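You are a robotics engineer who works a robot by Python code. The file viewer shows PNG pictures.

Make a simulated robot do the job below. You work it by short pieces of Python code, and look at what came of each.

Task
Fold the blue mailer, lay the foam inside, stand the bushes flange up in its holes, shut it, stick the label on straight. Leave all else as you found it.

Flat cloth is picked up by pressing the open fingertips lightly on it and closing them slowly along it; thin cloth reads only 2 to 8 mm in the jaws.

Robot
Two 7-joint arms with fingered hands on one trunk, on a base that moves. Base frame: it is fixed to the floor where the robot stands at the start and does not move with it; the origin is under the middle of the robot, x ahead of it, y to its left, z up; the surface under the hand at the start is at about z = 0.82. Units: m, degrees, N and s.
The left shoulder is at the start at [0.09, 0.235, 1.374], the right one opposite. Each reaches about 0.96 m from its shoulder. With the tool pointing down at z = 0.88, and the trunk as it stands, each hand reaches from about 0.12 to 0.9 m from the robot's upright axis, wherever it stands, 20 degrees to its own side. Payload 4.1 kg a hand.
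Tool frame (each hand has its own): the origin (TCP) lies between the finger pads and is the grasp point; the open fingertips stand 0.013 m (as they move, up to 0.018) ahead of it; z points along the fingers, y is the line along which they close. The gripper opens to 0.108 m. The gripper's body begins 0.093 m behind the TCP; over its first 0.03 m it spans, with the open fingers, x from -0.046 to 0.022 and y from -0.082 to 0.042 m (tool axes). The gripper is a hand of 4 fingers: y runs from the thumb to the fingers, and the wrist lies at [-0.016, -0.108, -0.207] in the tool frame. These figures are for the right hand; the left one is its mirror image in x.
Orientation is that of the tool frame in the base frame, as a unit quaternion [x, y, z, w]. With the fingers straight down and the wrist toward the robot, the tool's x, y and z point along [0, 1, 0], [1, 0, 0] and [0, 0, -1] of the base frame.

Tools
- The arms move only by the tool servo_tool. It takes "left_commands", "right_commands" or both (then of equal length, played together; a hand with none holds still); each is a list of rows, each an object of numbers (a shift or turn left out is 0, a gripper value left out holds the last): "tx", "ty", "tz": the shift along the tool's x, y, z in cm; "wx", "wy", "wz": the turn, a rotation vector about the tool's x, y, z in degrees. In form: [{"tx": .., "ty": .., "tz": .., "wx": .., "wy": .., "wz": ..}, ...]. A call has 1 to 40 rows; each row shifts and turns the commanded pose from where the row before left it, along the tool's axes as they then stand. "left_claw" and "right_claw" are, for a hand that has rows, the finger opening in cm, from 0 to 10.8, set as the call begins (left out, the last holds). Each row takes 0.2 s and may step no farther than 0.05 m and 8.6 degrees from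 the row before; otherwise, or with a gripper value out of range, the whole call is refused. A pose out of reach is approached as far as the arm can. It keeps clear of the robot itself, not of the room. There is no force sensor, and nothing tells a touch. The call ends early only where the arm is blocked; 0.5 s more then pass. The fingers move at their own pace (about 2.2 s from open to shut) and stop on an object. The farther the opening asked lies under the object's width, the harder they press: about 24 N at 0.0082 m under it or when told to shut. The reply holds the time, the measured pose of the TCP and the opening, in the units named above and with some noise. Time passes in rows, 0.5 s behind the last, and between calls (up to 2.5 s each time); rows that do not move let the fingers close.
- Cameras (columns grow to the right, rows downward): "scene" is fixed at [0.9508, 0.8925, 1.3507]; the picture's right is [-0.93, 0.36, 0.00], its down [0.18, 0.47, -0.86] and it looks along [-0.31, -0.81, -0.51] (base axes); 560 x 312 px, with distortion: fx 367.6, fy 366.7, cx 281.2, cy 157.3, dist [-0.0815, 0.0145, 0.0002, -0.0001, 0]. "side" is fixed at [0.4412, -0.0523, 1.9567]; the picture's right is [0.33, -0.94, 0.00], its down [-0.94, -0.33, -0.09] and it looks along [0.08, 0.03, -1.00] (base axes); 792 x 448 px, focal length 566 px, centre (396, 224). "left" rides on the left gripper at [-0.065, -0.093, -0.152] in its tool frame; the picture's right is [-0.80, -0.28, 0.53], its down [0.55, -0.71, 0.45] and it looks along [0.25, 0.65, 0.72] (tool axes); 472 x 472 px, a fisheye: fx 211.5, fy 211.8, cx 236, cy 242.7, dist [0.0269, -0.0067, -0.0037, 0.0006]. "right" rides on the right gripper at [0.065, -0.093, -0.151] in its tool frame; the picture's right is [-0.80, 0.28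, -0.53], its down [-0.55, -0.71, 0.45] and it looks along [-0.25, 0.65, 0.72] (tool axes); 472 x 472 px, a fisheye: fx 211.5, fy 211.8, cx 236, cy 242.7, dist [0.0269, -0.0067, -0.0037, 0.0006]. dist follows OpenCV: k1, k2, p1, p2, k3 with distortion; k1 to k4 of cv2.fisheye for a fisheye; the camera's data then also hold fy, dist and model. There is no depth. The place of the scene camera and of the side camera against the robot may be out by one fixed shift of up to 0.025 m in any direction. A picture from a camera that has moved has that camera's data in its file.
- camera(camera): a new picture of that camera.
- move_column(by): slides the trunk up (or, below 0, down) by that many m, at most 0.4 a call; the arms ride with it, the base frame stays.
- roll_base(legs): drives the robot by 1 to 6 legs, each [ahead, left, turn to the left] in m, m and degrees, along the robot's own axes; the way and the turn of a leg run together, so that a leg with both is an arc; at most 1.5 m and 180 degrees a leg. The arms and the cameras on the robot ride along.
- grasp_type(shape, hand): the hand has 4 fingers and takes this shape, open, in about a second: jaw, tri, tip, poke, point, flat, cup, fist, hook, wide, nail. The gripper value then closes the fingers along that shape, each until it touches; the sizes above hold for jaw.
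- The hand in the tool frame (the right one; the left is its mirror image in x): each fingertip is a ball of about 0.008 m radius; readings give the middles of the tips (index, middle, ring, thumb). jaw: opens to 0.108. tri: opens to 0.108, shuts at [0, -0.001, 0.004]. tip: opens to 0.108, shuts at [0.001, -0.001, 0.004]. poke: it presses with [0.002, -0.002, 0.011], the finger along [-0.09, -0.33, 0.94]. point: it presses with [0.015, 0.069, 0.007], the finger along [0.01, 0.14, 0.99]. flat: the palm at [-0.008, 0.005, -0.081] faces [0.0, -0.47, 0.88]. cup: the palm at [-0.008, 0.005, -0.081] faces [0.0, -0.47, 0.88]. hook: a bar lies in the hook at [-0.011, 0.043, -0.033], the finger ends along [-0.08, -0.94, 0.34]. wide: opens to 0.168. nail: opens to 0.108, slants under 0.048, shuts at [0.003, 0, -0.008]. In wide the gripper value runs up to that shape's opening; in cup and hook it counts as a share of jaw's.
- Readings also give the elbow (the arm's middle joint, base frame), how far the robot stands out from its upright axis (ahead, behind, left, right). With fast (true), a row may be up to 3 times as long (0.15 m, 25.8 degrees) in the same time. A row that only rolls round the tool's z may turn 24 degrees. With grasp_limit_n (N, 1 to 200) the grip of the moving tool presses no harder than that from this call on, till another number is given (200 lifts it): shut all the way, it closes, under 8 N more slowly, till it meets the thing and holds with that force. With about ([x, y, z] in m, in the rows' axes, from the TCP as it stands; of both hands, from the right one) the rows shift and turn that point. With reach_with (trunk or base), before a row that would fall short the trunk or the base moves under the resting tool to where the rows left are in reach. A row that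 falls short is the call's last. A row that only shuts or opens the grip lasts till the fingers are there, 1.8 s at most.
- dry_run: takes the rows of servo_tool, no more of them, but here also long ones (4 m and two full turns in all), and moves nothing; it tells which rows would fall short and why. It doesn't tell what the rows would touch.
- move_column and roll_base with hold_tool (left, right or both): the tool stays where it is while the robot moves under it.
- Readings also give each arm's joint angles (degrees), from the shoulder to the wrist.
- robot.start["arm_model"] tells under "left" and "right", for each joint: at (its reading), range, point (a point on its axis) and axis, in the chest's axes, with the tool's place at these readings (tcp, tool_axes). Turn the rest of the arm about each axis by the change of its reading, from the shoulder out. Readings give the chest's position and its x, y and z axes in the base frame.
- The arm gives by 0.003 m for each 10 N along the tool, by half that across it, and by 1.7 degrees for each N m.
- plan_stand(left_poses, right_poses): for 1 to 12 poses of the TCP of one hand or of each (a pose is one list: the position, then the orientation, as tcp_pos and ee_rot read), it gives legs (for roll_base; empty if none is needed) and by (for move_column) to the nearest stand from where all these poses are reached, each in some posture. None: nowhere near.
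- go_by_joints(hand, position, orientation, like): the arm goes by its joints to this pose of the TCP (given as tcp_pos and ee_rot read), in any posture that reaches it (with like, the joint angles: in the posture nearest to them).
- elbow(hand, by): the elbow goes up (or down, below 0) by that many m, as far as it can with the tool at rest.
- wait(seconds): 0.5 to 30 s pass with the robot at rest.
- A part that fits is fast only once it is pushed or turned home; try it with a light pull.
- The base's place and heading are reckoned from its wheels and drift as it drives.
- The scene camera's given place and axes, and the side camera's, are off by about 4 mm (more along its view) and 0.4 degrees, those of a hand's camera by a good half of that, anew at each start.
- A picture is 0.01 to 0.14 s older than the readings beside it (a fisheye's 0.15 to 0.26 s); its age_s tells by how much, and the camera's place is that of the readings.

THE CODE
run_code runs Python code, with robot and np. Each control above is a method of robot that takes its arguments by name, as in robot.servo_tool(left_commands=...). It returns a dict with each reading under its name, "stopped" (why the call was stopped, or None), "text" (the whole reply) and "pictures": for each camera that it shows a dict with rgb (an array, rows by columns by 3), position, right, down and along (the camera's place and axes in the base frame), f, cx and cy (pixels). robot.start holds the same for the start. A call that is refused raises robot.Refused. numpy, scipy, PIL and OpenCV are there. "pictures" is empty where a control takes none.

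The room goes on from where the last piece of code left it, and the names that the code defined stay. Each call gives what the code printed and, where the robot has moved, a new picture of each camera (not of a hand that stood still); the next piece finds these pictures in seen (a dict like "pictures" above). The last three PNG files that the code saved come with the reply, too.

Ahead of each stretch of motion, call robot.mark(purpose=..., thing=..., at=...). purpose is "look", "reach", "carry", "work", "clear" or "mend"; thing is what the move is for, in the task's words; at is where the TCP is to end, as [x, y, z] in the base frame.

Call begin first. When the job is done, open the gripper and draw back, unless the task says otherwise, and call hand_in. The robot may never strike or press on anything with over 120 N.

Request:
begin()

```text
The code runs in /workdir/runs/start0.
time: 0.0
left_tcp_pos: [0.6739, -0.036, 1.0337]
left_ee_rot: [0.707, 0.707, 0.0, -0.001]
left_finger_gap: 0.1074
left_shape: jaw
left_fingertips: [[-0.0087, 0.0606, 0.0036], [0.0097, 0.0605, 0.0036], [0.0278, 0.0619, -0.0004], [0.0068, -0.061, 0.0022]]
left_joint angles: [68.2, 25.2, -61.2, 83.5, -143.0, 80.4, -112.0]
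left_elbow: [0.4535, 0.2952, 1.2611]
right_tcp_pos: [0.3865, -0.5516, 0.9782]
right_ee_rot: [0.706, 0.708, 0.0, -0.001]
right_finger_gap: 0.1076
right_shape: jaw
right_fingertips: [[0.009, 0.0609, 0.0038], [-0.0099, 0.0624, 0.0038], [-0.0273, 0.0621, 0.0], [-0.0068, -0.0609, 0.002]]
right_joint angles: [-39.2, 105.3, -18.1, 108.8, -43.1, -7.5, 140.3]
right_elbow: [0.0657, -0.6137, 1.4435]
trunk travel left (down, up): [-0.868, 0.072]
robot x, y, heading: [-0.0004, 0.0038, -0.3]
stands out: [0.755, 0.289, 0.369, 0.695]
chest position: [0.0049, -0.0039, 1.3614]
chest axes: [[1.0, 0.0, -0.0033], [0.0, 1.0, 0.0022], [0.0033, -0.0022, 1.0]]
at 0 s; pictures: scene, right, left, side
```

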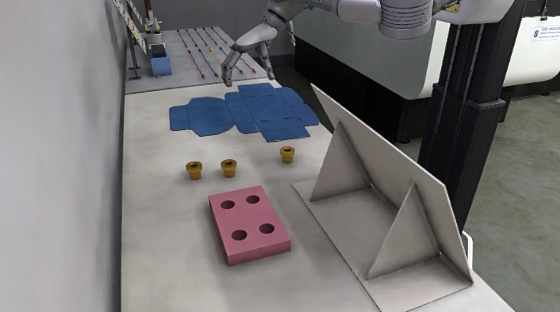

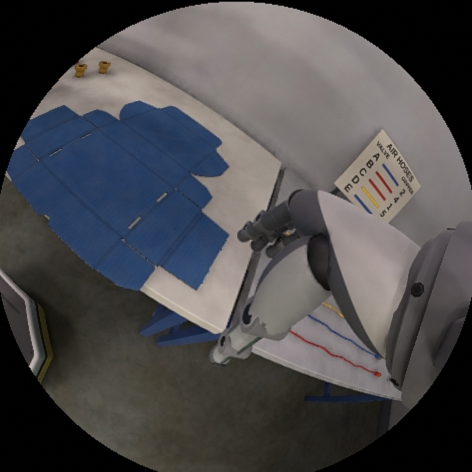

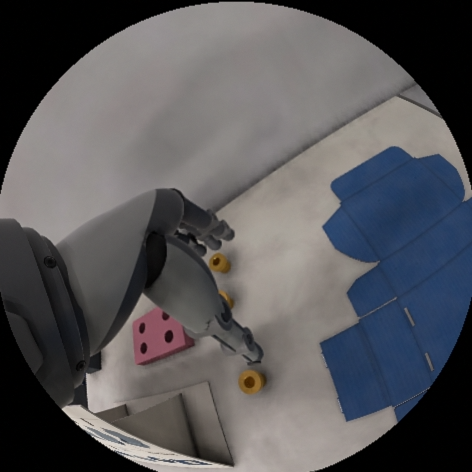

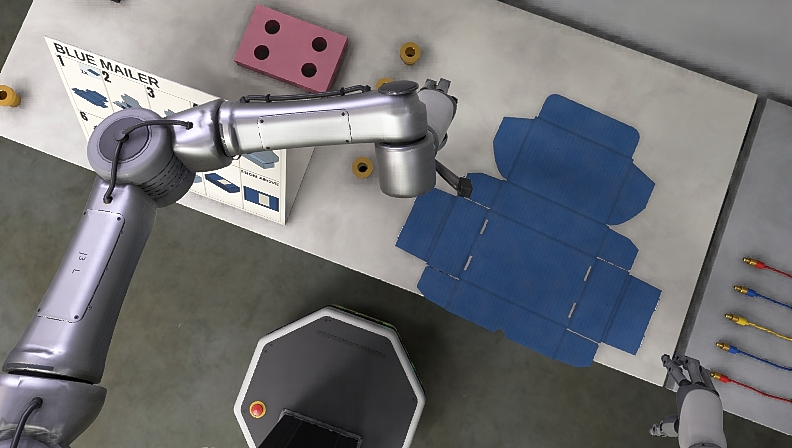

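```python
from PIL import Image
import cv2, json
def save(img,name,scale=1,box=None):
    a=img
    if box: a=a[box[1]:box[3],box[0]:box[2]]
    a=cv2.resize(np.ascontiguousarray(a),None,fx=scale,fy=scale,interpolation=cv2.INTER_CUBIC)
    Image.fromarray(a).save(name)
st=robot.start
print({k:(v if k not in('pictures','text') else None) for k,v in st.items()})
for k,p in st['pictures'].items():
    print(k,{a:b for a,b in p.items() if a!='rgb'})
save(st['pictures']['side']['rgb'],'a.png',2)
save(st['pictures']['scene']['rgb'],'b.png',3)
save(st['pictures']['side']['rgb'],'c.png',4,(30,20,320,240))
```

```text
{'stopped': None, 'text': None, 'time': 0.0, 'left_tcp_pos': [0.6739, -0.036, 1.0337], 'left_ee_rot': [0.707, 0.707, 0.0, -0.001], 'left_finger_gap': 0.1074, 'left_shape': 'jaw', 'left_fingertips': [[-0.0087, 0.0606, 0.0036], [0.0097, 0.0605, 0.0036], [0.0278, 0.0619, -0.0004], [0.0068, -0.061, 0.0022]], 'left_joint angles': [68.2, 25.2, -61.2, 83.5, -143.0, 80.4, -112.0], 'left_elbow': [0.4535, 0.2952, 1.2611], 'right_tcp_pos': [0.3865, -0.5516, 0.9782], 'right_ee_rot': [0.706, 0.708, 0.0, -0.001], 'right_finger_gap': 0.1076, 'right_shape': 'jaw', 'right_fingertips': [[0.009, 0.0609, 0.0038], [-0.0099, 0.0624, 0.0038], [-0.0273, 0.0621, 0.0], [-0.0068, -0.0609, 0.002]], 'right_joint angles': [-39.2, 105.3, -18.1, 108.8, -43.1, -7.5, 140.3], 'right_elbow': [0.0657, -0.6137, 1.4435], 'trunk travel left (down, up)': [-0.868, 0.072], 'robot x, y, heading': [-0.0004, 0.0038, -0.3], 'stands out': [0.755, 0.289, 0.369, 0.695], 'chest position': [0.0049, -0.0039, 1.3614], 'chest axes': [[1.0, 0.0, -0.0033], [0.0, 1.0, 0.0022], [0.0033, -0.0022, 1.0]], 'pictures': None, 'arm_model': {'left': {'at': [68.21, 25.22, -61.2, 83.49, -143.05, 80.44, -112.0], 'range': [[-66.0, 170.0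], [-23.0, 147.0], [-147.0, 147.0], [2.0, 144.0], [-164.0, 164.0], [-115.0, 115.0], [-172.0, 172.0]], 'point': [[0.0655, 0.1686, 0.0002], [0.0857, 0.2382, 0.0131], [0.1914, 0.2659, -0.0222], [0.4473, 0.3008, -0.1004], [0.5168, 0.2152, -0.1005], [0.5573, -0.0145, -0.1157], [0.5906, -0.0147, -0.1595]], 'axis': [[0.001, -0.956, -0.2934], [0.3682, -0.2725, 0.8889], [-0.9205, -0.2414, 0.3073], [-0.2596, -0.21, -0.9426], [-0.3946, 0.9139, -0.0949], [0.7373, 0.3766, 0.5608], [-0.6062, 0.0025, 0.7953]], 'slides': [False, False, False, False, False, False, False], 'tcp': [0.6667, -0.0314, -0.322], 'tool_axes': [[-0.0002, 1.0, -0.0033], [1.0, 0.0002, 0.0055], [0.0055, -0.0033, -1.0]]}, 'right': {'at': [-39.21, 105.33, -18.11, 108.79, -43.11, -7.52, 140.31], 'range': [[-66.0, 170.0], [-23.0, 147.0], [-147.0, 147.0], [2.0, 144.0], [-164.0, 164.0], [-115.0, 115.0], [-172.0, 172.0]], 'point': [[0.0655, -0.1627, 0.0009], [0.0517, -0.2348, 0.0057], [0.0493, -0.3453, 0.0371], [0.0607, -0.6106, 0.085], [0.1206, -0.6331, -0.0048], [0.2705, -0.5645, -0.1705], [0.3039, -0.5646, -0.2142]], 'axis': [[-0.001, -0.9547, 0.2976], [-0.7769, 0.1881, 0.6009], [-0.0214, -0.9617, 0.2734], [0.8396, 0.1312, 0.5272], [0.5208, 0.0818, -0.8498], [0.5072, 0.771, 0.3851], [0.6061, -0.0015, -0.7954]], 'slides': [False, False, False, False, False, False, False], 'tcp': [0.3799, -0.5488, -0.3769], 'tool_axes': [[-0.0009, 1.0, -0.0026], [1.0, 0.001, 0.0054], [0.0054, -0.0026, -1.0]]}}}
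scene {'position': array([0.9508, 0.8925, 1.3507]), 'right': array([-0.9348,  0.3551,  0.    ]), 'down': array([ 0.1802,  0.4745, -0.8616]), 'along': array([-0.306 , -0.8055, -0.5075]), 'f': 367.6, 'cx': 281.2, 'cy': 157.3, 'fy': 366.7, 'dist': array([-0.0815,  0.0145,  0.0002, -0.0001,  0.    ]), 'model': 'radial', 'age_s': 0.107}
right {'position': array([ 0.2947, -0.4887,  1.1303]), 'right': array([ 0.2841, -0.7983,  0.5311]), 'down': array([-0.7062, -0.5488, -0.4472]), 'along': array([ 0.6485, -0.2481, -0.7197]), 'f': 211.5, 'cx': 236.0, 'cy': 242.7, 'fy': 211.8, 'dist': array([ 0.0269, -0.0067, -0.0037,  0.0006]), 'model': 'fisheye', 'age_s': 0.243}
left {'position': array([ 0.5798, -0.1014,  1.1857]), 'right': array([-0.2822, -0.7976, -0.5332]), 'down': array([-0.7073,  0.5484, -0.4462]), 'along': array([ 0.6482,  0.2511, -0.7189]), 'f': 211.5, 'cx': 236.0, 'cy': 242.7, 'fy': 211.8, 'dist': array([ 0.0269, -0.0067, -0.0037,  0.0006]), 'model': 'fisheye', 'age_s': 0.215}
side {'position': array([ 0.4412, -0.0523,  1.9567]), 'right': array([ 0.3337, -0.9427,  0.    ]), 'down': array([-0.9389, -0.3323, -0.0901]), 'along': array([ 0.0849,  0.0301, -0.9959]), 'f': 565.6, 'cx': 396.0, 'cy': 224.0, 'age_s': 0.098}
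at 0 s; pictures: a.png, b.png, c.png
```

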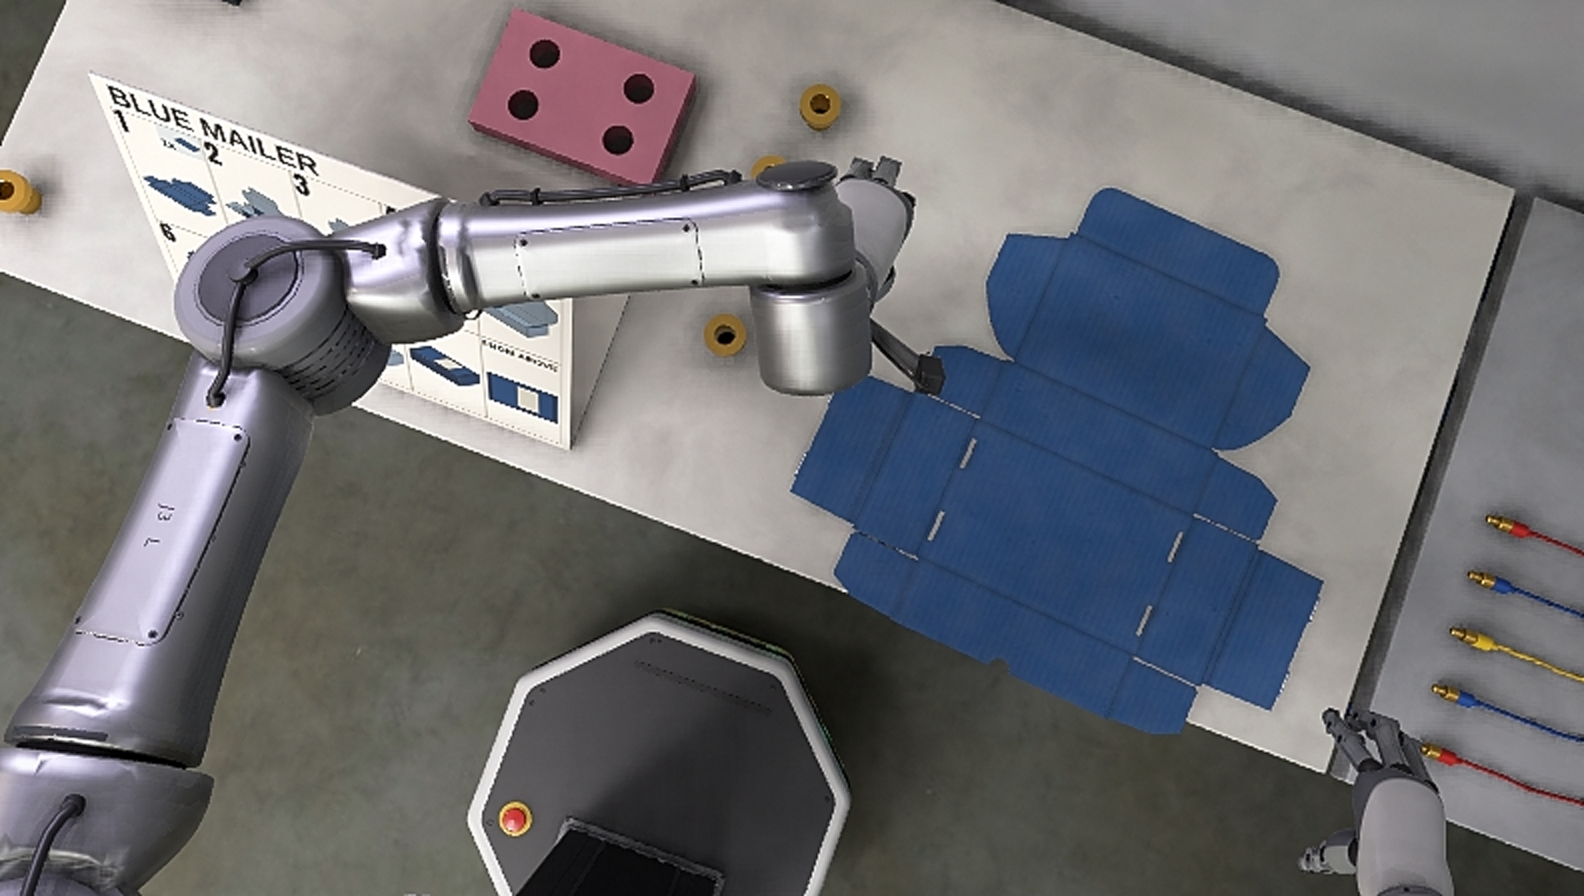

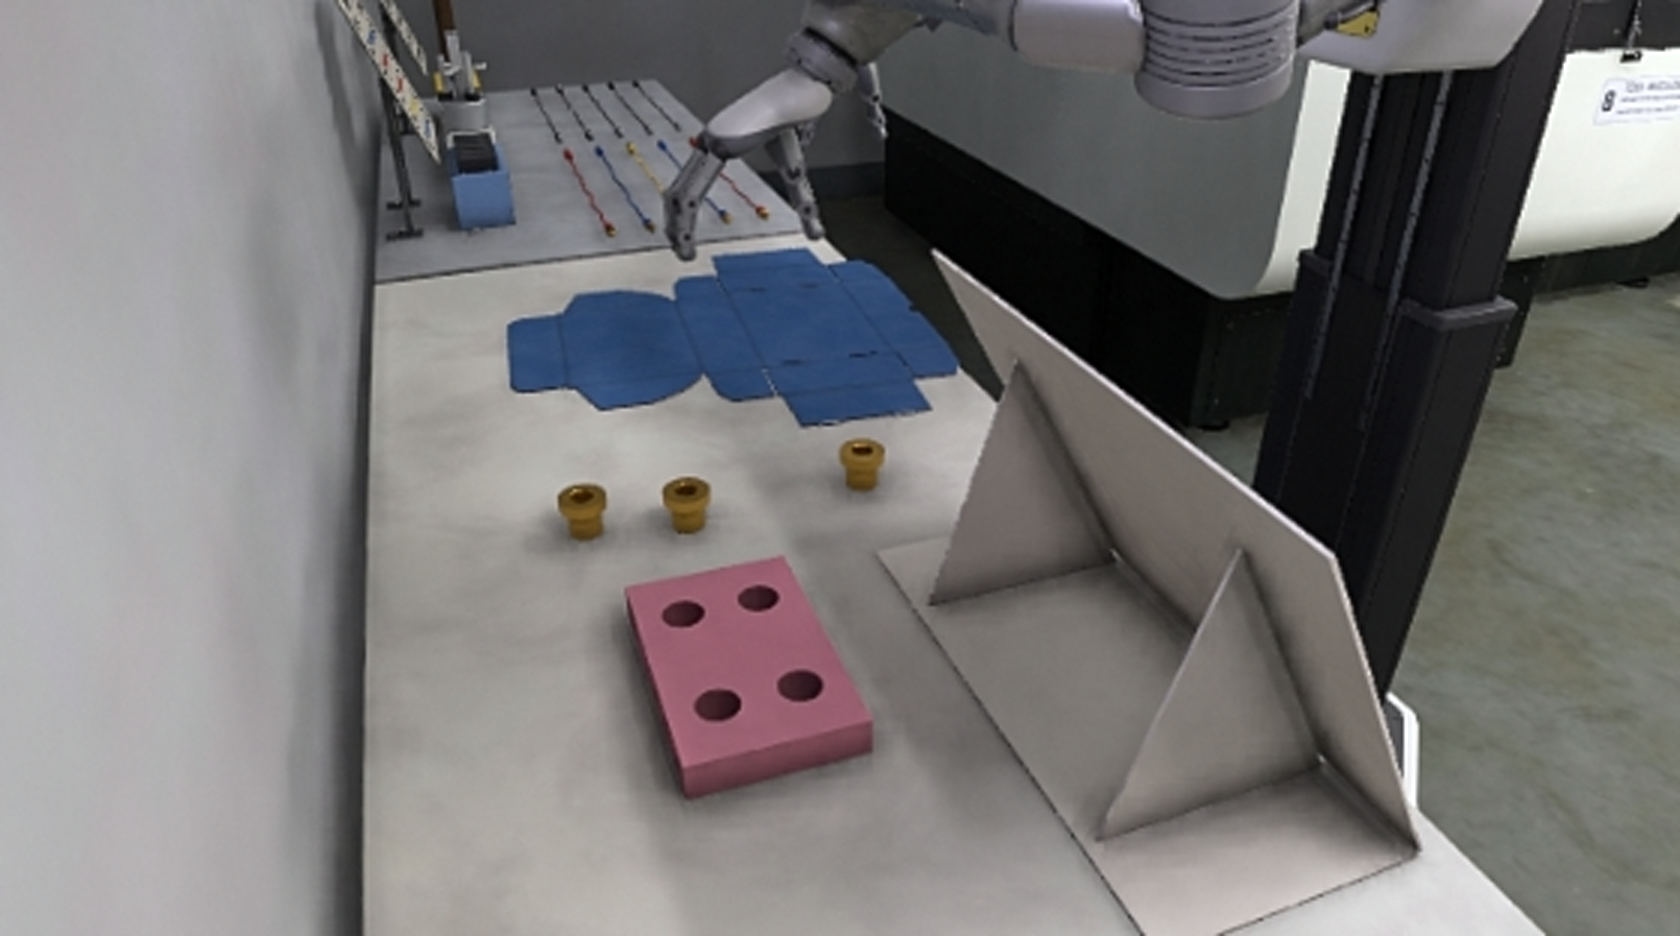

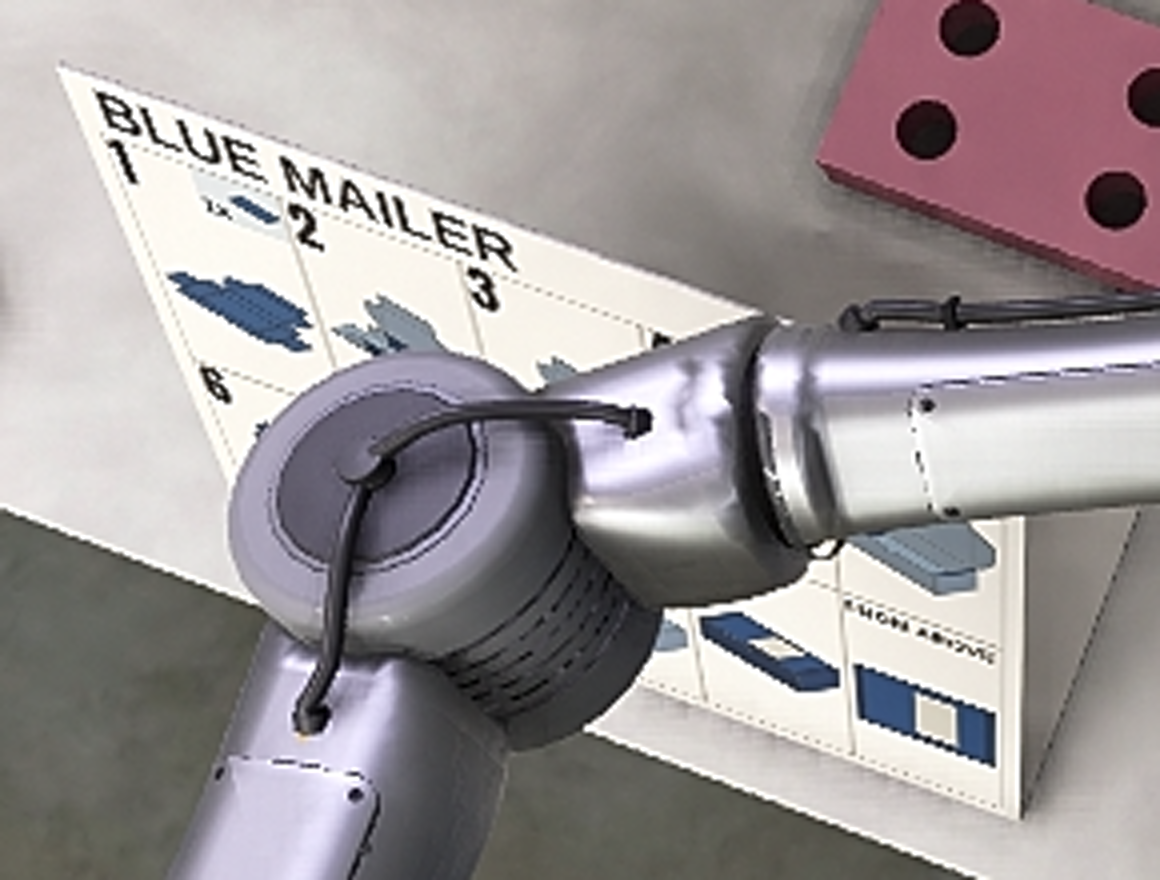

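```python
from scipy.spatial.transform import Rotation as Rot
def camR(p): return np.stack([p['right'],p['down'],p['along']],1).astype(float)
def project(p,P):
    P=np.asarray(P,float); sh=P.shape[:-1]; P=P.reshape(-1,3)
    c=(P-np.asarray(p['position']))@camR(p)
    fx=p['f']; fy=p.get('fy',fx); m=p.get('model')
    if m=='fisheye':
        r=np.hypot(c[:,0],c[:,1])+1e-12; th=np.arctan2(r,c[:,2]); k=p['dist']
        td=th*(1+k[0]*th**2+k[1]*th**4+k[2]*th**6+k[3]*th**8)
        x=c[:,0]/r*td; y=c[:,1]/r*td
    else:
        z=np.where(c[:,2]>1e-3,c[:,2],1e-3)
        x=c[:,0]/z; y=c[:,1]/z
        if m=='radial':
            k=p['dist']; r2=x*x+y*y; g=1+k[0]*r2+k[1]*r2**2+k[4]*r2**3
            x,y=x*g+2*k[2]*x*y+k[3]*(r2+2*x*x), y*g+k[2]*(r2+2*y*y)+2*k[3]*x*y
    return np.stack([fx*x+p['cx'],fy*y+p['cy']],-1).reshape(sh+(2,))
def ray(p,uv):
    fx=p['f']; fy=p.get('fy',fx); m=p.get('model')
    x=(uv[0]-p['cx'])/fx; y=(uv[1]-p['cy'])/fy
    if m=='fisheye':
        td=np.hypot(x,y)+1e-12; th=td; k=p['dist']
        for i in range(20): th=td/(1+k[0]*th**2+k[1]*th**4+k[2]*th**6+k[3]*th**8)
        d=np.array([x/td*np.sin(th),y/td*np.sin(th),np.cos(th)])
    else:
        if m=='radial':
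            k=p['dist']; x0,y0=x,y
            for i in range(20):
                r2=x*x+y*y; g=1+k[0]*r2+k[1]*r2**2
                x=(x0-2*k[2]*x*y-k[3]*(r2+2*x*x))/g; y=(y0-k[2]*(r2+2*y*y)-2*k[3]*x*y)/g
        d=np.array([x,y,1.])
    d=camR(p)@d
    return d/np.linalg.norm(d)
def onz(p,uv,z):
    d=ray(p,uv); o=np.asarray(p['position']); return o+d*(z-o[2])/d[2]
def tri(obs):
    A=np.zeros((3,3)); b=np.zeros(3)
    for p,uv in obs:
        d=ray(p,uv); M=np.eye(3)-np.outer(d,d); A+=M; b+=M@np.asarray(p['position'])
    X=np.linalg.solve(A,b)
    return X,[float(np.linalg.norm(np.cross(X-p['position'],ray(p,uv)))) for p,uv in obs]
def topview(p,x0,x1,y0,y1,z,res=0.0005,grid=0.05):
    xs=np.arange(x1,x0,-res); ys=np.arange(y1,y0,-res)
    X,Y=np.meshgrid(xs,ys,indexing='ij')
    uv=project(p,np.stack([X,Y,np.full_like(X,z)],-1)).astype(np.float32)
    im=cv2.remap(p['rgb'],uv[...,0]-0.5*PIX,uv[...,1]-0.5*PIX,cv2.INTER_CUBIC)
    if grid:
        for g in np.arange(np.ceil(x0/grid)*grid,x1,grid):
            r=int(round((x1-g)/res)); cv2.line(im,(0,r),(12,r),(255,255,0),1); cv2.putText(im,'%.2f'%g,(14,r+4),0,0.4,(255,255,0),1)
            for h in np.arange(np.ceil(y0/grid)*grid,y1,grid):
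                c=int(round((y1-h)/res)); cv2.drawMarker(im,(c,r),(255,255,0),cv2.MARKER_CROSS,5,1)
        for h in np.arange(np.ceil(y0/grid)*grid,y1,grid):
            c=int(round((y1-h)/res)); cv2.putText(im,'%.2f'%h,(c-15,12),0,0.4,(255,255,0),1)
    return im
PIX=0
P0=st['pictures']
save(topview(P0['side'],0.25,0.95,-0.65,0.1,0.82,0.0006),'a.png')
save(topview(P0['right'],0.25,0.95,-0.65,0.1,0.82,0.0006),'b.png')
save(topview(P0['left'],0.25,0.95,-0.65,0.1,0.82,0.0006),'c.png')
for n,uv in dict(b1=(410,52),b2=(362,167),b4=(5,95),foam=(291,48),dark=(115,0)).items(): print(n,onz(P0['side'],uv,0.85))
```

```text
b1 [0.87391679 0.07090403 0.85      ]
b2 [0.62003212 0.08256617 0.85      ]
b4 [0.51875882 0.80730214 0.85      ]
foam [0.80151376 0.30046394 0.85      ]
dark [0.77653917 0.67386994 0.85      ]
at 0 s; pictures: a.png, b.png, c.png
```

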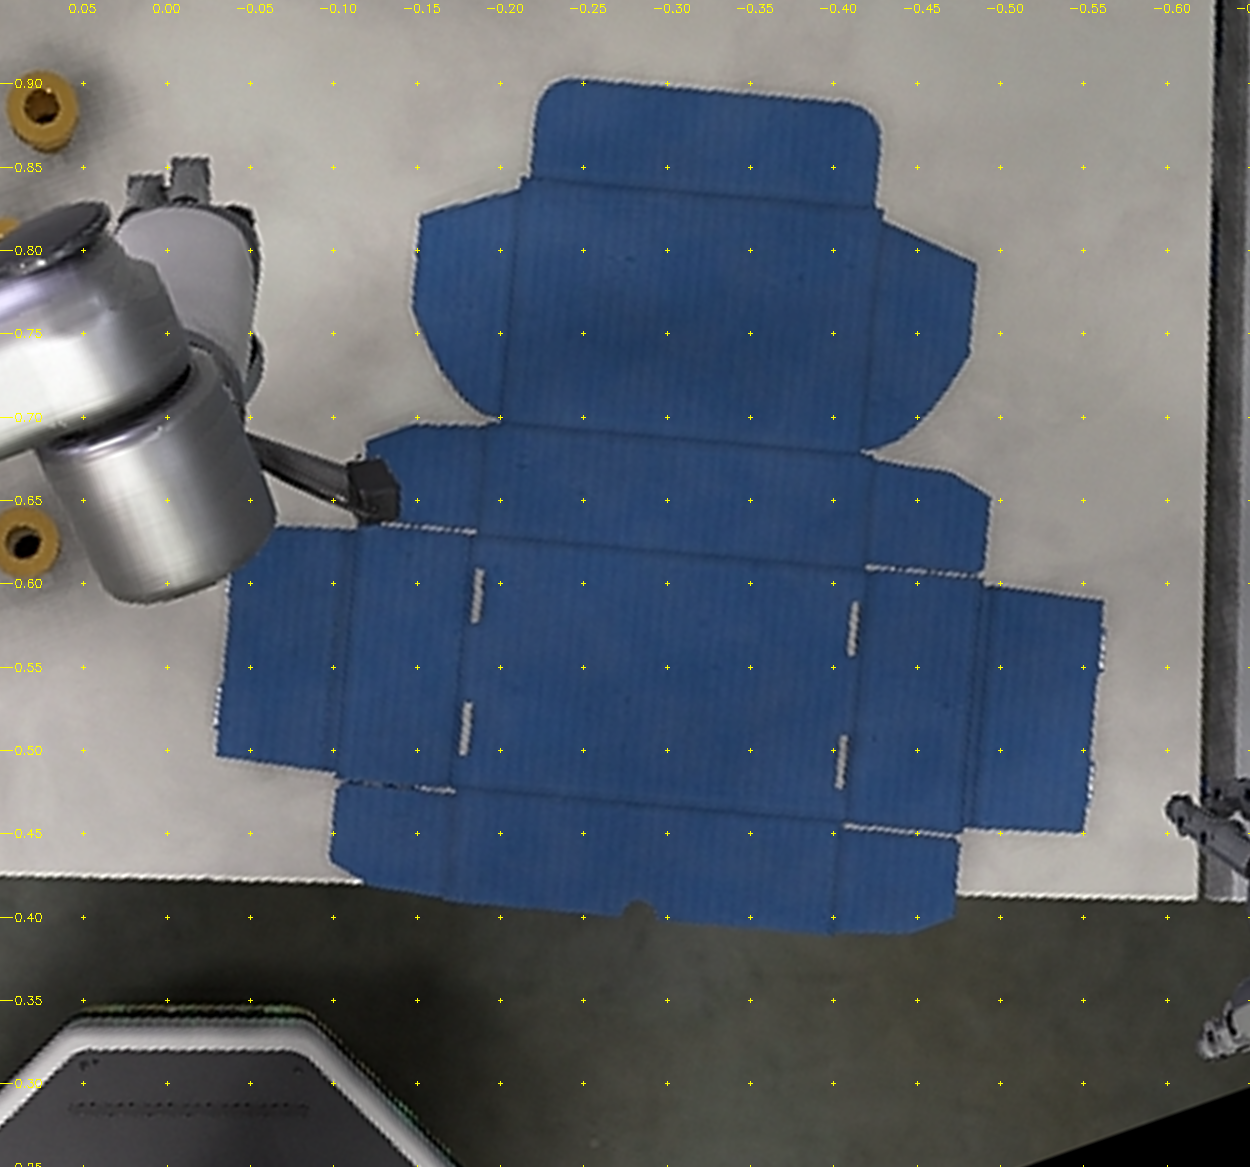

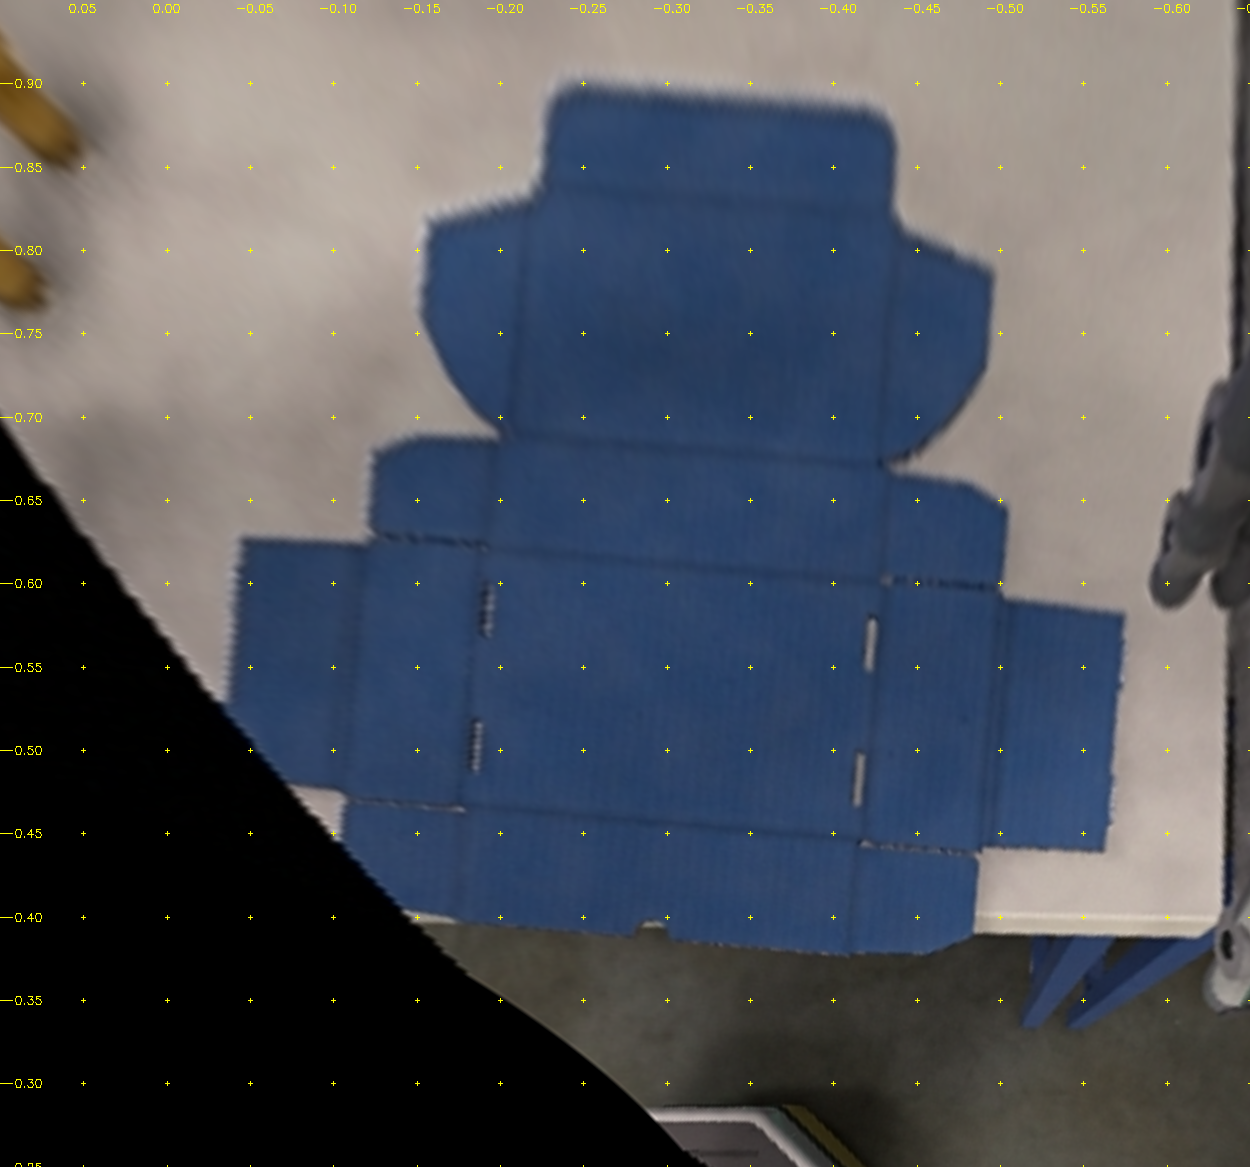

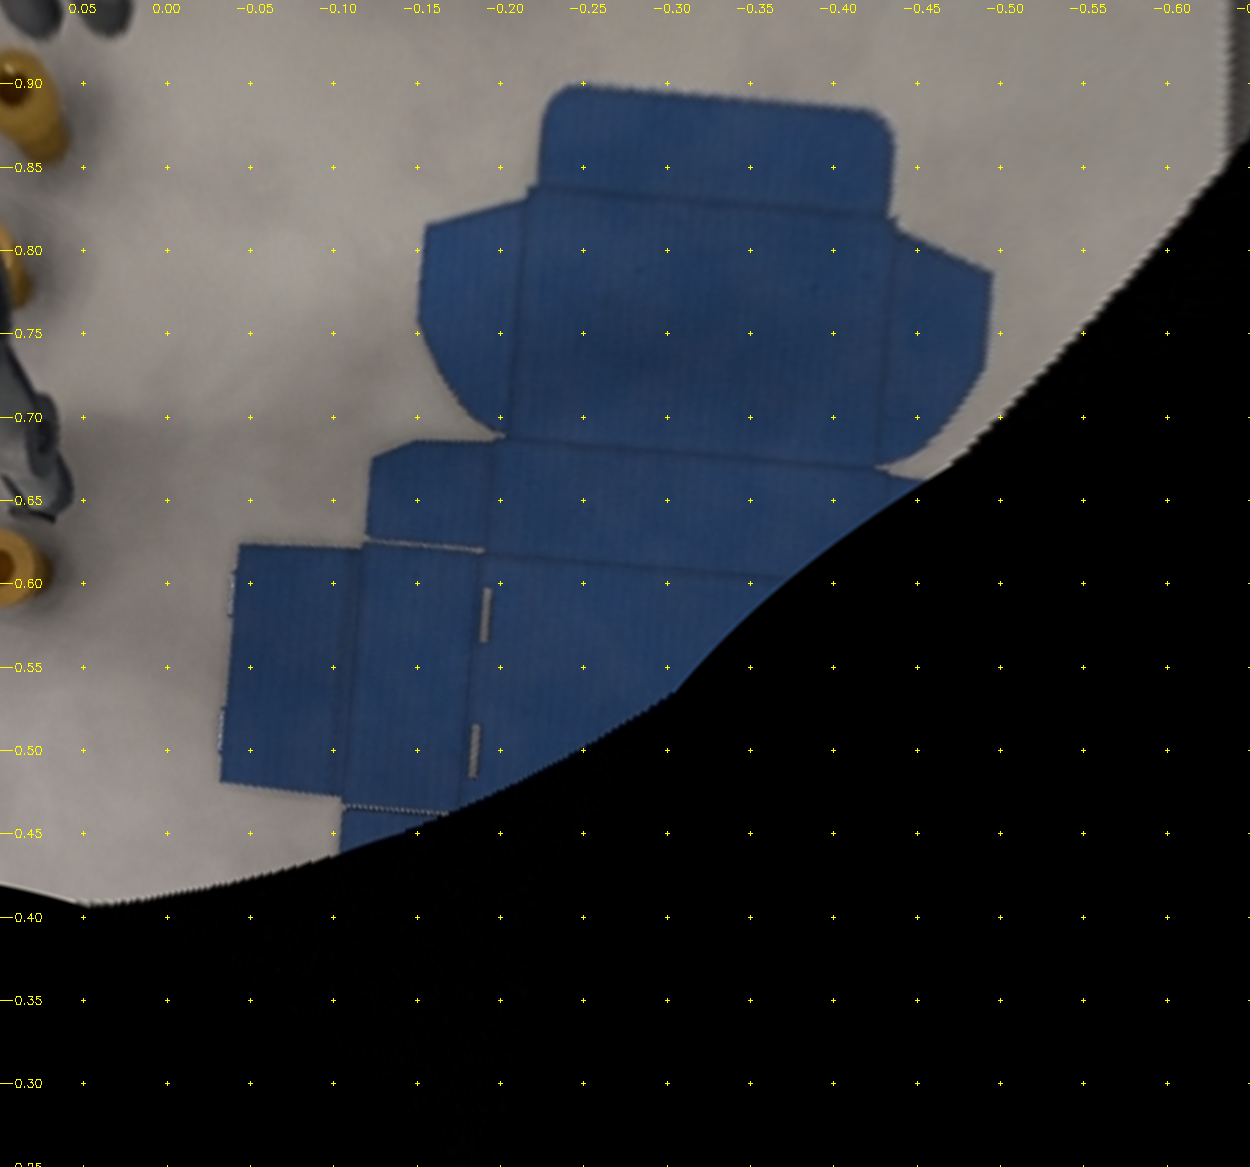

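```python
AM=st['arm_model']
def fk_chest(h,q,full=False):
    m=AM[h]; R=np.eye(3); t=np.zeros(3); pts=[]; axs=[]
    for i in range(7):
        a=np.array(m['axis'][i]); a=a/np.linalg.norm(a); p=np.array(m['point'][i])
        pts.append(R@p+t); axs.append(R@a)
        Ri=Rot.from_rotvec(a*np.radians(q[i]-m['at'][i])).as_matrix()
        t=R@(p-Ri@p)+t; R=R@Ri
    T=R@np.array(m['tcp'])+t; A=R@np.array(m['tool_axes']).T
    return (T,A,np.array(pts),np.array(axs)) if full else (T,A)
def ik_chest(h,p,R,q0,it=80):
    q=np.array(q0,float); rg=np.array(AM[h]['range']); lo=rg[:,0]+4; hi=rg[:,1]-4
    for i in range(it):
        T,A,pts,axs=fk_chest(h,q,True)
        e=np.r_[p-T,0.3*Rot.from_matrix(R@A.T).as_rotvec()]
        if np.linalg.norm(e)<3e-4: break
        J=np.r_[np.cross(axs,T-pts).T,0.3*axs.T]
        w=np.ones(7)
        for k in range(3):
            dq=np.degrees((w[:,None]*J.T)@np.linalg.solve((J*w)@J.T+1e-4*np.eye(6),e))
            bad=((q<=lo+1e-6)&(dq<0))|((q>=hi-1e-6)&(dq>0))
            if not (bad&(w>0)).any(): break
            w[bad]=0
        s=min(1,15/max(np.abs(dq).max(),1e-9)); q=np.clip(q+dq*s,lo,hi)
    return q,np.linalg.norm(e)
def unit(v): v=np.array(v,float); return v/np.linalg.norm(v)
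def ori(z,y):
    z=unit(z); y=np.array(y,float); y=unit(y-z*(y@z)); return np.stack([np.cross(y,z),y,z],1)
def Rz(a): return Rot.from_euler('z',a,degrees=True).as_matrix()
def Rax(ax,a): return Rot.from_rotvec(unit(ax)*np.radians(a)).as_matrix()
DOWN=ori([0,0,-1],[1,0,0])
def reach(h,p,R,chest,q0=None,n=1):
    q=np.array(AM[h]['at'] if q0 is None else q0,float)
    return ik_chest(h,np.array(p)-np.array(chest),R,q)
for chest in ([0,-0.3,1.36],[-0.12,-0.3,1.36],[-0.12,-0.3,1.2],[-0.2,-0.3,1.15]):
    print('chest',chest)
    for nm,p,R in [('down',[0.53,-0.33,0.84],DOWN),('down yaw90',[0.53,-0.40,0.84],Rz(90)@DOWN),('down yaw135',[0.68,-0.40,0.84],Rz(135)@DOWN),('down yaw-45',[0.53,-0.40,0.84],Rz(-45)@DOWN),
      ('fwd y up',[0.40,-0.38,0.82],ori([1,0,0],[0,0,1])),('fwd y left',[0.40,-0.38,0.82],ori([1,0,0],[0,1,0])),('fwd y right',[0.40,-0.38,0.82],ori([1,0,0],[0,-1,0])),('fwd y down',[0.40,-0.38,0.82],ori([1,0,0],[0,0,-1])),
      ('left y down',[0.53,-0.5,0.84],ori([0,1,-0.3],[0,0,-1])),('left y fwd',[0.53,-0.5,0.84],ori([0,1,-0.5],[1,0,0]))]:
        best=None
        rng=np.random.default_rng(0); rg=np.array(AM['right']['range'])
        out=[]
        q,e=reach('right',p,R,chest)
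        print('  %-12s'%nm,np.round(q),round(e,4),'elbow',np.round(fk_chest('right',q,True)[2][3]+chest,2))
```

```text
chest [0, -0.3, 1.36]
  down         [ 32.  26. -74. 102.   0. -79.  84.] 0.0 elbow [ 0.29 -0.66  1.07]
  down yaw90   [  71.   42. -124.   87.   -2.   14.   63.] 0.0002 elbow [ 0.42 -0.7   1.29]
  down yaw135  [  71.   15. -143.   21.    5.   77.   38.] 0.0368 elbow [ 0.44 -0.54  1.22]
  down yaw-45  [  29.   21.  -67.   97.    1. -105.  113.] 0.0002 elbow [ 0.27 -0.63  1.05]
  fwd y up     [   0.    8.  -52.   41. -136. -100.  156.] 0.0003 elbow [ 0.09 -0.57  0.98]
  fwd y left   [   8.   37.  -77.   82. -117.  -50.   60.] 0.0 elbow [ 0.13 -0.74  1.04]
  fwd y right  [-29.  15. -47.  82. -87. -82. 168.] 0.3405 elbow [-0.11 -0.6   1.02]
  fwd y down   [  34.   26. -117.  101.  -27.  -93.  -53.] 0.0 elbow [ 0.28 -0.66  1.06]
  left y down  [ 32.  55. -62.  95.  93. -46. 116.] 0.0002 elbow [ 0.26 -0.82  1.18]
  left y fwd   [  8.  44. -48.  78. -16.  23. 123.] 0.0002 elbow [ 0.14 -0.78  1.08]
chest [-0.12, -0.3, 1.36]
  down         [ 43.  22. -73.  82.  11. -66.  81.] 0.0001 elbow [ 0.23 -0.62  1.11]
  down yaw90   [  74.   30. -130.   57.   11.   35.   61.] 0.0001 elbow [ 0.32 -0.63  1.27]
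  down yaw135  [  69.   12. -143.    7.    7.   85.   40.] 0.1356 elbow [ 0.31 -0.53  1.21]
  down yaw-45  [ 42.  17. -66.  76.  11. -92. 111.] 0.0 elbow [ 0.22 -0.59  1.09]
  fwd y up     [  16.    2.  -50.   19. -129. -100.  165.] 0.0001 elbow [ 0.07 -0.52  1.  ]
  fwd y left   [  22.   34.  -79.   72. -112.  -48.   68.] 0.0 elbow [ 0.1  -0.72  1.06]
  fwd y right  [ -27.   -8.  -21.   73. -101.  -54.  168.] 0.3229 elbow [-0.19 -0.46  1.01]
  fwd y down   [  46.   26. -117.   94.  -16.  -81.  -49.] 0.0 elbow [ 0.23 -0.64  1.11]
  left y down  [ 45.  42. -62.  64. 106. -55. 100.] 0.0 elbow [ 0.22 -0.74  1.18]
  left y fwd   [ 27.  39. -61.  55.  -1.  30. 120.] 0.0001 elbow [ 0.14 -0.74  1.09]
chest [-0.12, -0.3, 1.2]
  down         [ 52.  29. -66. 103.  23. -84.  79.] 0.0001 elbow [ 0.27 -0.65  1.01]
  down yaw90   [  98.   37. -143.   81.   26.   33.   57.] 0.0002 elbow [ 0.33 -0.63  1.28]
  down yaw135  [  84.   18. -143.   21.    8.   88.   43.] 0.0932 elbow [ 0.35 -0.54  1.16]
  down yaw-45  [  52.   26.  -63.   97.   24. -110.  111.] 0.0001 elbow [ 0.27 -0.63  1.  ]
  fwd y up     [   8.   21.  -55.   77. -121.  -77.  136.] 0.0 elbow [ 0.02 -0.65  0.84]
  fwd y left   [ 22.  47. -74. 103. -88. -39.  41.] 0.0 elbow [ 0.09 -0.79  0.95]
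  fwd y right  [ -8.  -0. -41.  89. -88. -77. 168.] 0.1147 elbow [-0.08 -0.52  0.82]
  fwd y down   [  54.   34. -109.  122.   -8.  -96.  -60.] 0.0001 elbow [ 0.26 -0.68  1.02]
  left y down  [ 46.  55. -52.  89. 101. -65. 120.] 0.0 elbow [ 0.2  -0.8   1.07]
  left y fwd   [ 32.  58. -62.  85.  -4.  15. 135.] 0.0 elbow [ 0.13 -0.83  1.03]
chest [-0.2, -0.3, 1.15]
  down         [ 62.  28. -64.  90.  32. -79.  72.] 0.0 elbow [ 0.23 -0.62  1.01]
  down yaw90   [  96.   32. -143.   57.   20.   51.   69.] 0.0 elbow [ 0.26 -0.6   1.21]
  down yaw135  [  88.   20. -143.   21.    9.   90.   44.] 0.1565 elbow [ 0.27 -0.54  1.14]
  down yaw-45  [  61.   24.  -61.   83.   29. -104.  104.] 0.0 elbow [ 0.23 -0.6   1.01]
  fwd y up     [  18.   23.  -55.   76. -112.  -73.  133.] 0.0 elbow [ 0.01 -0.65  0.81]
  fwd y left   [ 31.  47. -72. 101. -79. -34.  41.] 0.0 elbow [ 0.06 -0.78  0.93]
  fwd y right  [  5.   1. -41.  84. -80. -81. 168.] 0.1001 elbow [-0.07 -0.52  0.77]
  fwd y down   [  64.   38. -105.  120.    2.  -87.  -62.] 0.0001 elbow [ 0.21 -0.68  1.03]
  left y down  [ 57.  47. -51.  69. 104. -74. 113.] 0.0 elbow [ 0.18 -0.75  1.05]
  left y fwd   [ 48.  57. -74.  75.   7.  20. 136.] 0.0001 elbow [ 0.12 -0.8   1.03]
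at 0 s; pictures: none, as the robot has not moved
```

```python
robot.mark(purpose="reach",thing="blue mailer",at=[0.62,-0.33,1.03])
r=robot.roll_base(legs=[[-0.05,-0.29,0]])
print(r['text'])
S=r
pic=robot.camera(camera='side')['pictures']['side']
save(pic['rgb'],'a.png',5,(30,20,320,240))
```

```text
time: 2.9
left_tcp_pos: [0.6236, -0.3312, 1.0332]
left_ee_rot: [0.708, 0.706, 0.0, -0.001]
left_finger_gap: 0.1074
left_shape: jaw
left_fingertips: [[-0.0087, 0.0606, 0.0036], [0.0097, 0.0605, 0.0036], [0.0278, 0.0619, -0.0004], [0.0068, -0.061, 0.0022]]
left_joint angles: [68.2, 25.3, -61.2, 83.5, -143.0, 80.5, -112.0]
left_elbow: [0.4017, 0.0045, 1.2582]
right_tcp_pos: [0.3337, -0.848, 0.9777]
right_ee_rot: [0.708, 0.706, 0.0, -0.001]
right_finger_gap: 0.1076
right_shape: jaw
right_fingertips: [[0.009, 0.0609, 0.0038], [-0.0099, 0.0624, 0.0038], [-0.0273, 0.0621, 0.0], [-0.0068, -0.0609, 0.002]]
right_joint angles: [-39.1, 105.4, -18.2, 108.8, -43.0, -7.5, 140.3]
right_elbow: [0.0152, -0.9111, 1.4437]
trunk travel left (down, up): [-0.868, 0.072]
robot x, y, heading: [-0.0475, -0.293, -0.4]
stands out: [0.755, 0.289, 0.369, 0.695]
chest position: [-0.0466, -0.2968, 1.3605]
chest axes: [[1.0, -0.0032, -0.0033], [0.0032, 1.0, 0.0022], [0.0033, -0.0022, 1.0]]
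at 3 s; pictures: scene, right, left, side, a.png
```

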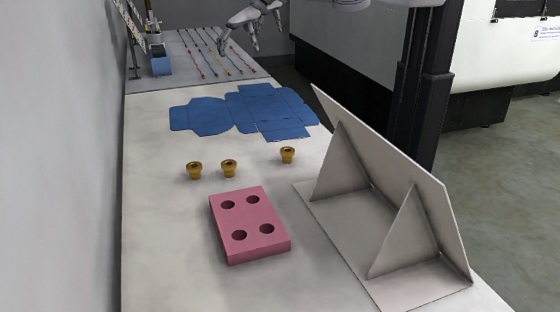

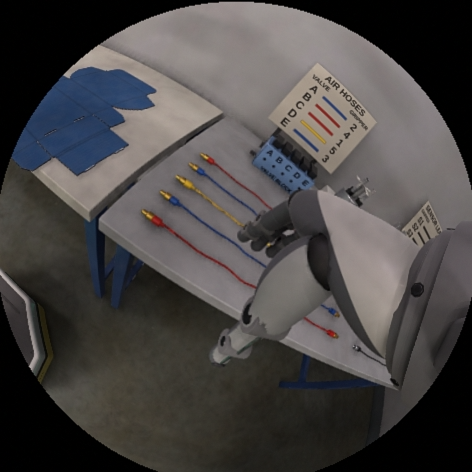

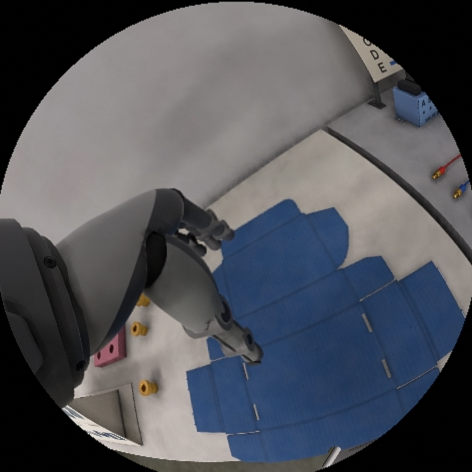

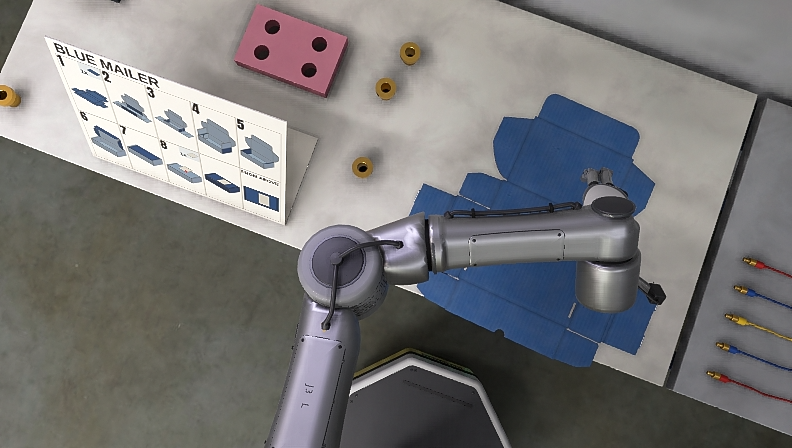

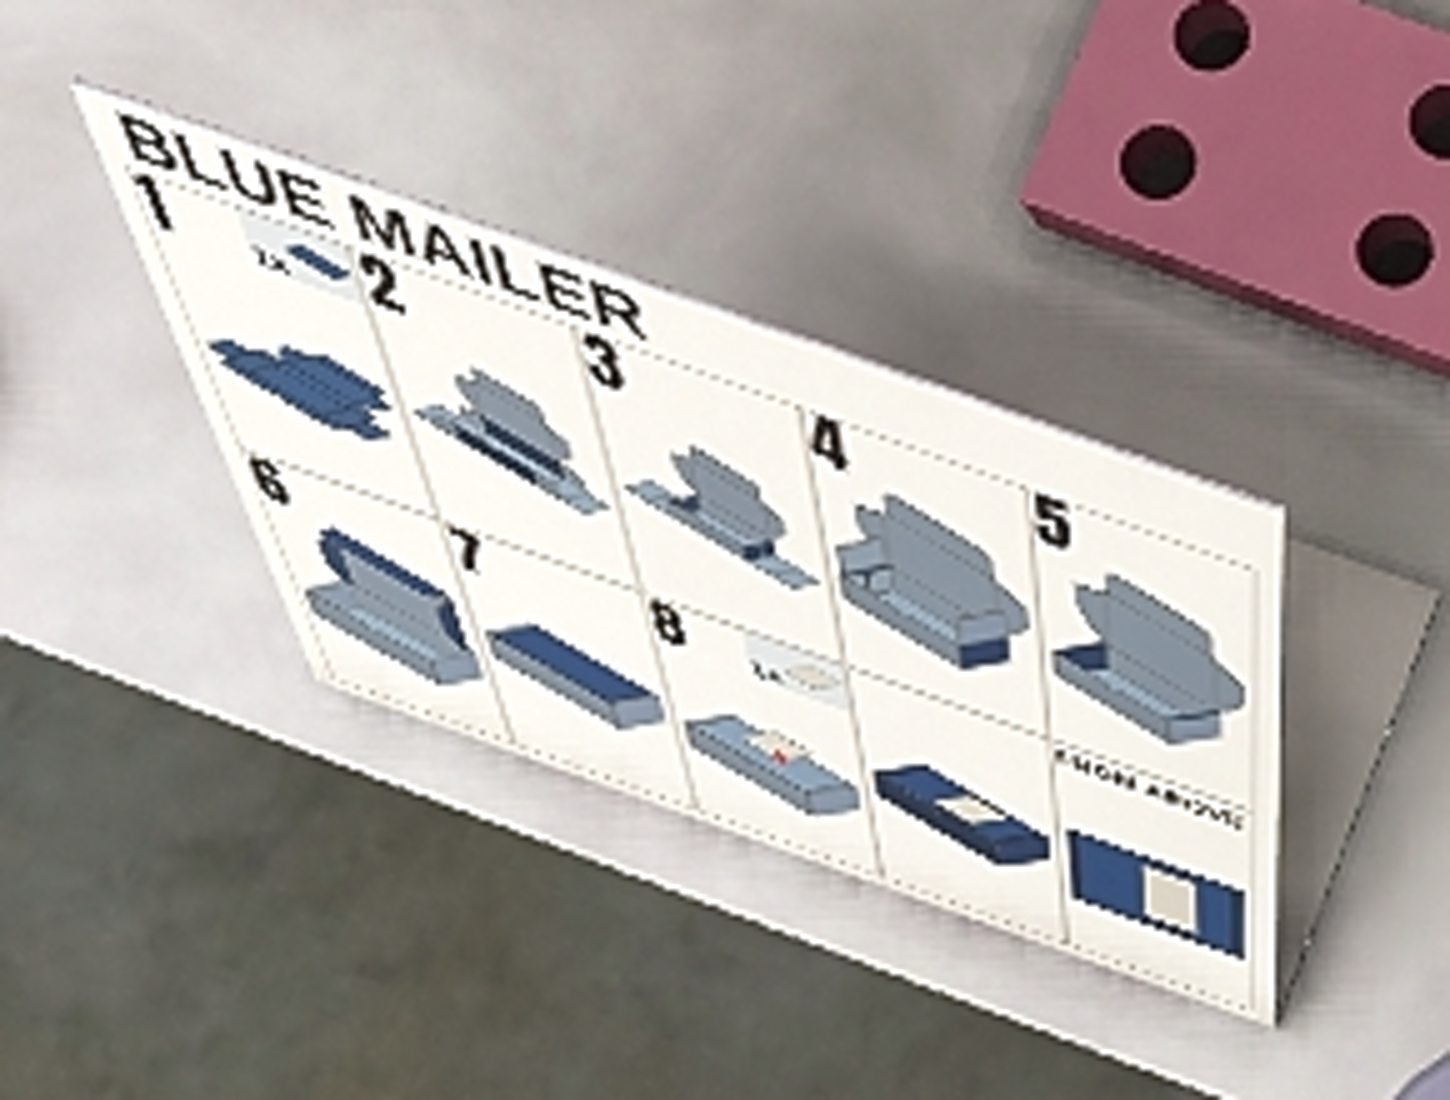

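```python
def avgpic(cam,n=4):
    ps=[robot.camera(camera=cam)['pictures'][cam] for i in range(n)]
    p=dict(ps[-1]); p['rgb']=np.mean([q['rgb'] for q in ps],0).astype(np.uint8); return p
pic=avgpic('side',4)
src=np.float32([(44.8,35),(286.5,121),(285,224.6),(92.2,156.6)]); W,H=1600,1050
M=cv2.getPerspectiveTransform(src,np.float32([(0,0),(W,0),(W,H),(0,H)]))
save(cv2.warpPerspective(pic['rgb'],M,(W,H),flags=cv2.INTER_CUBIC),'a.png')
sc=avgpic('scene',3)
print(tri([(pic,(286.5,121)),(sc,(311,83))]),tri([(pic,(44.8,35)),(sc,(444.5,185))]),tri([(pic,(92.2,156.6)),(sc,(473,284))]))
save(pic['rgb'],'b.png',6,(0,0,200,130))
```

```text
(array([0.61284997, 0.19057996, 1.08339213]), [0.0012287550709803511, 0.0012287550709803698]) (array([0.61482839, 0.606259  , 1.08100606]), [7.500319397149822e-05, 7.500319397138594e-05]) (array([0.46447439, 0.60652365, 0.82394293]), [0.004305737912794681, 0.004305737912794983])
at 3 s; pictures: a.png, b.png
```

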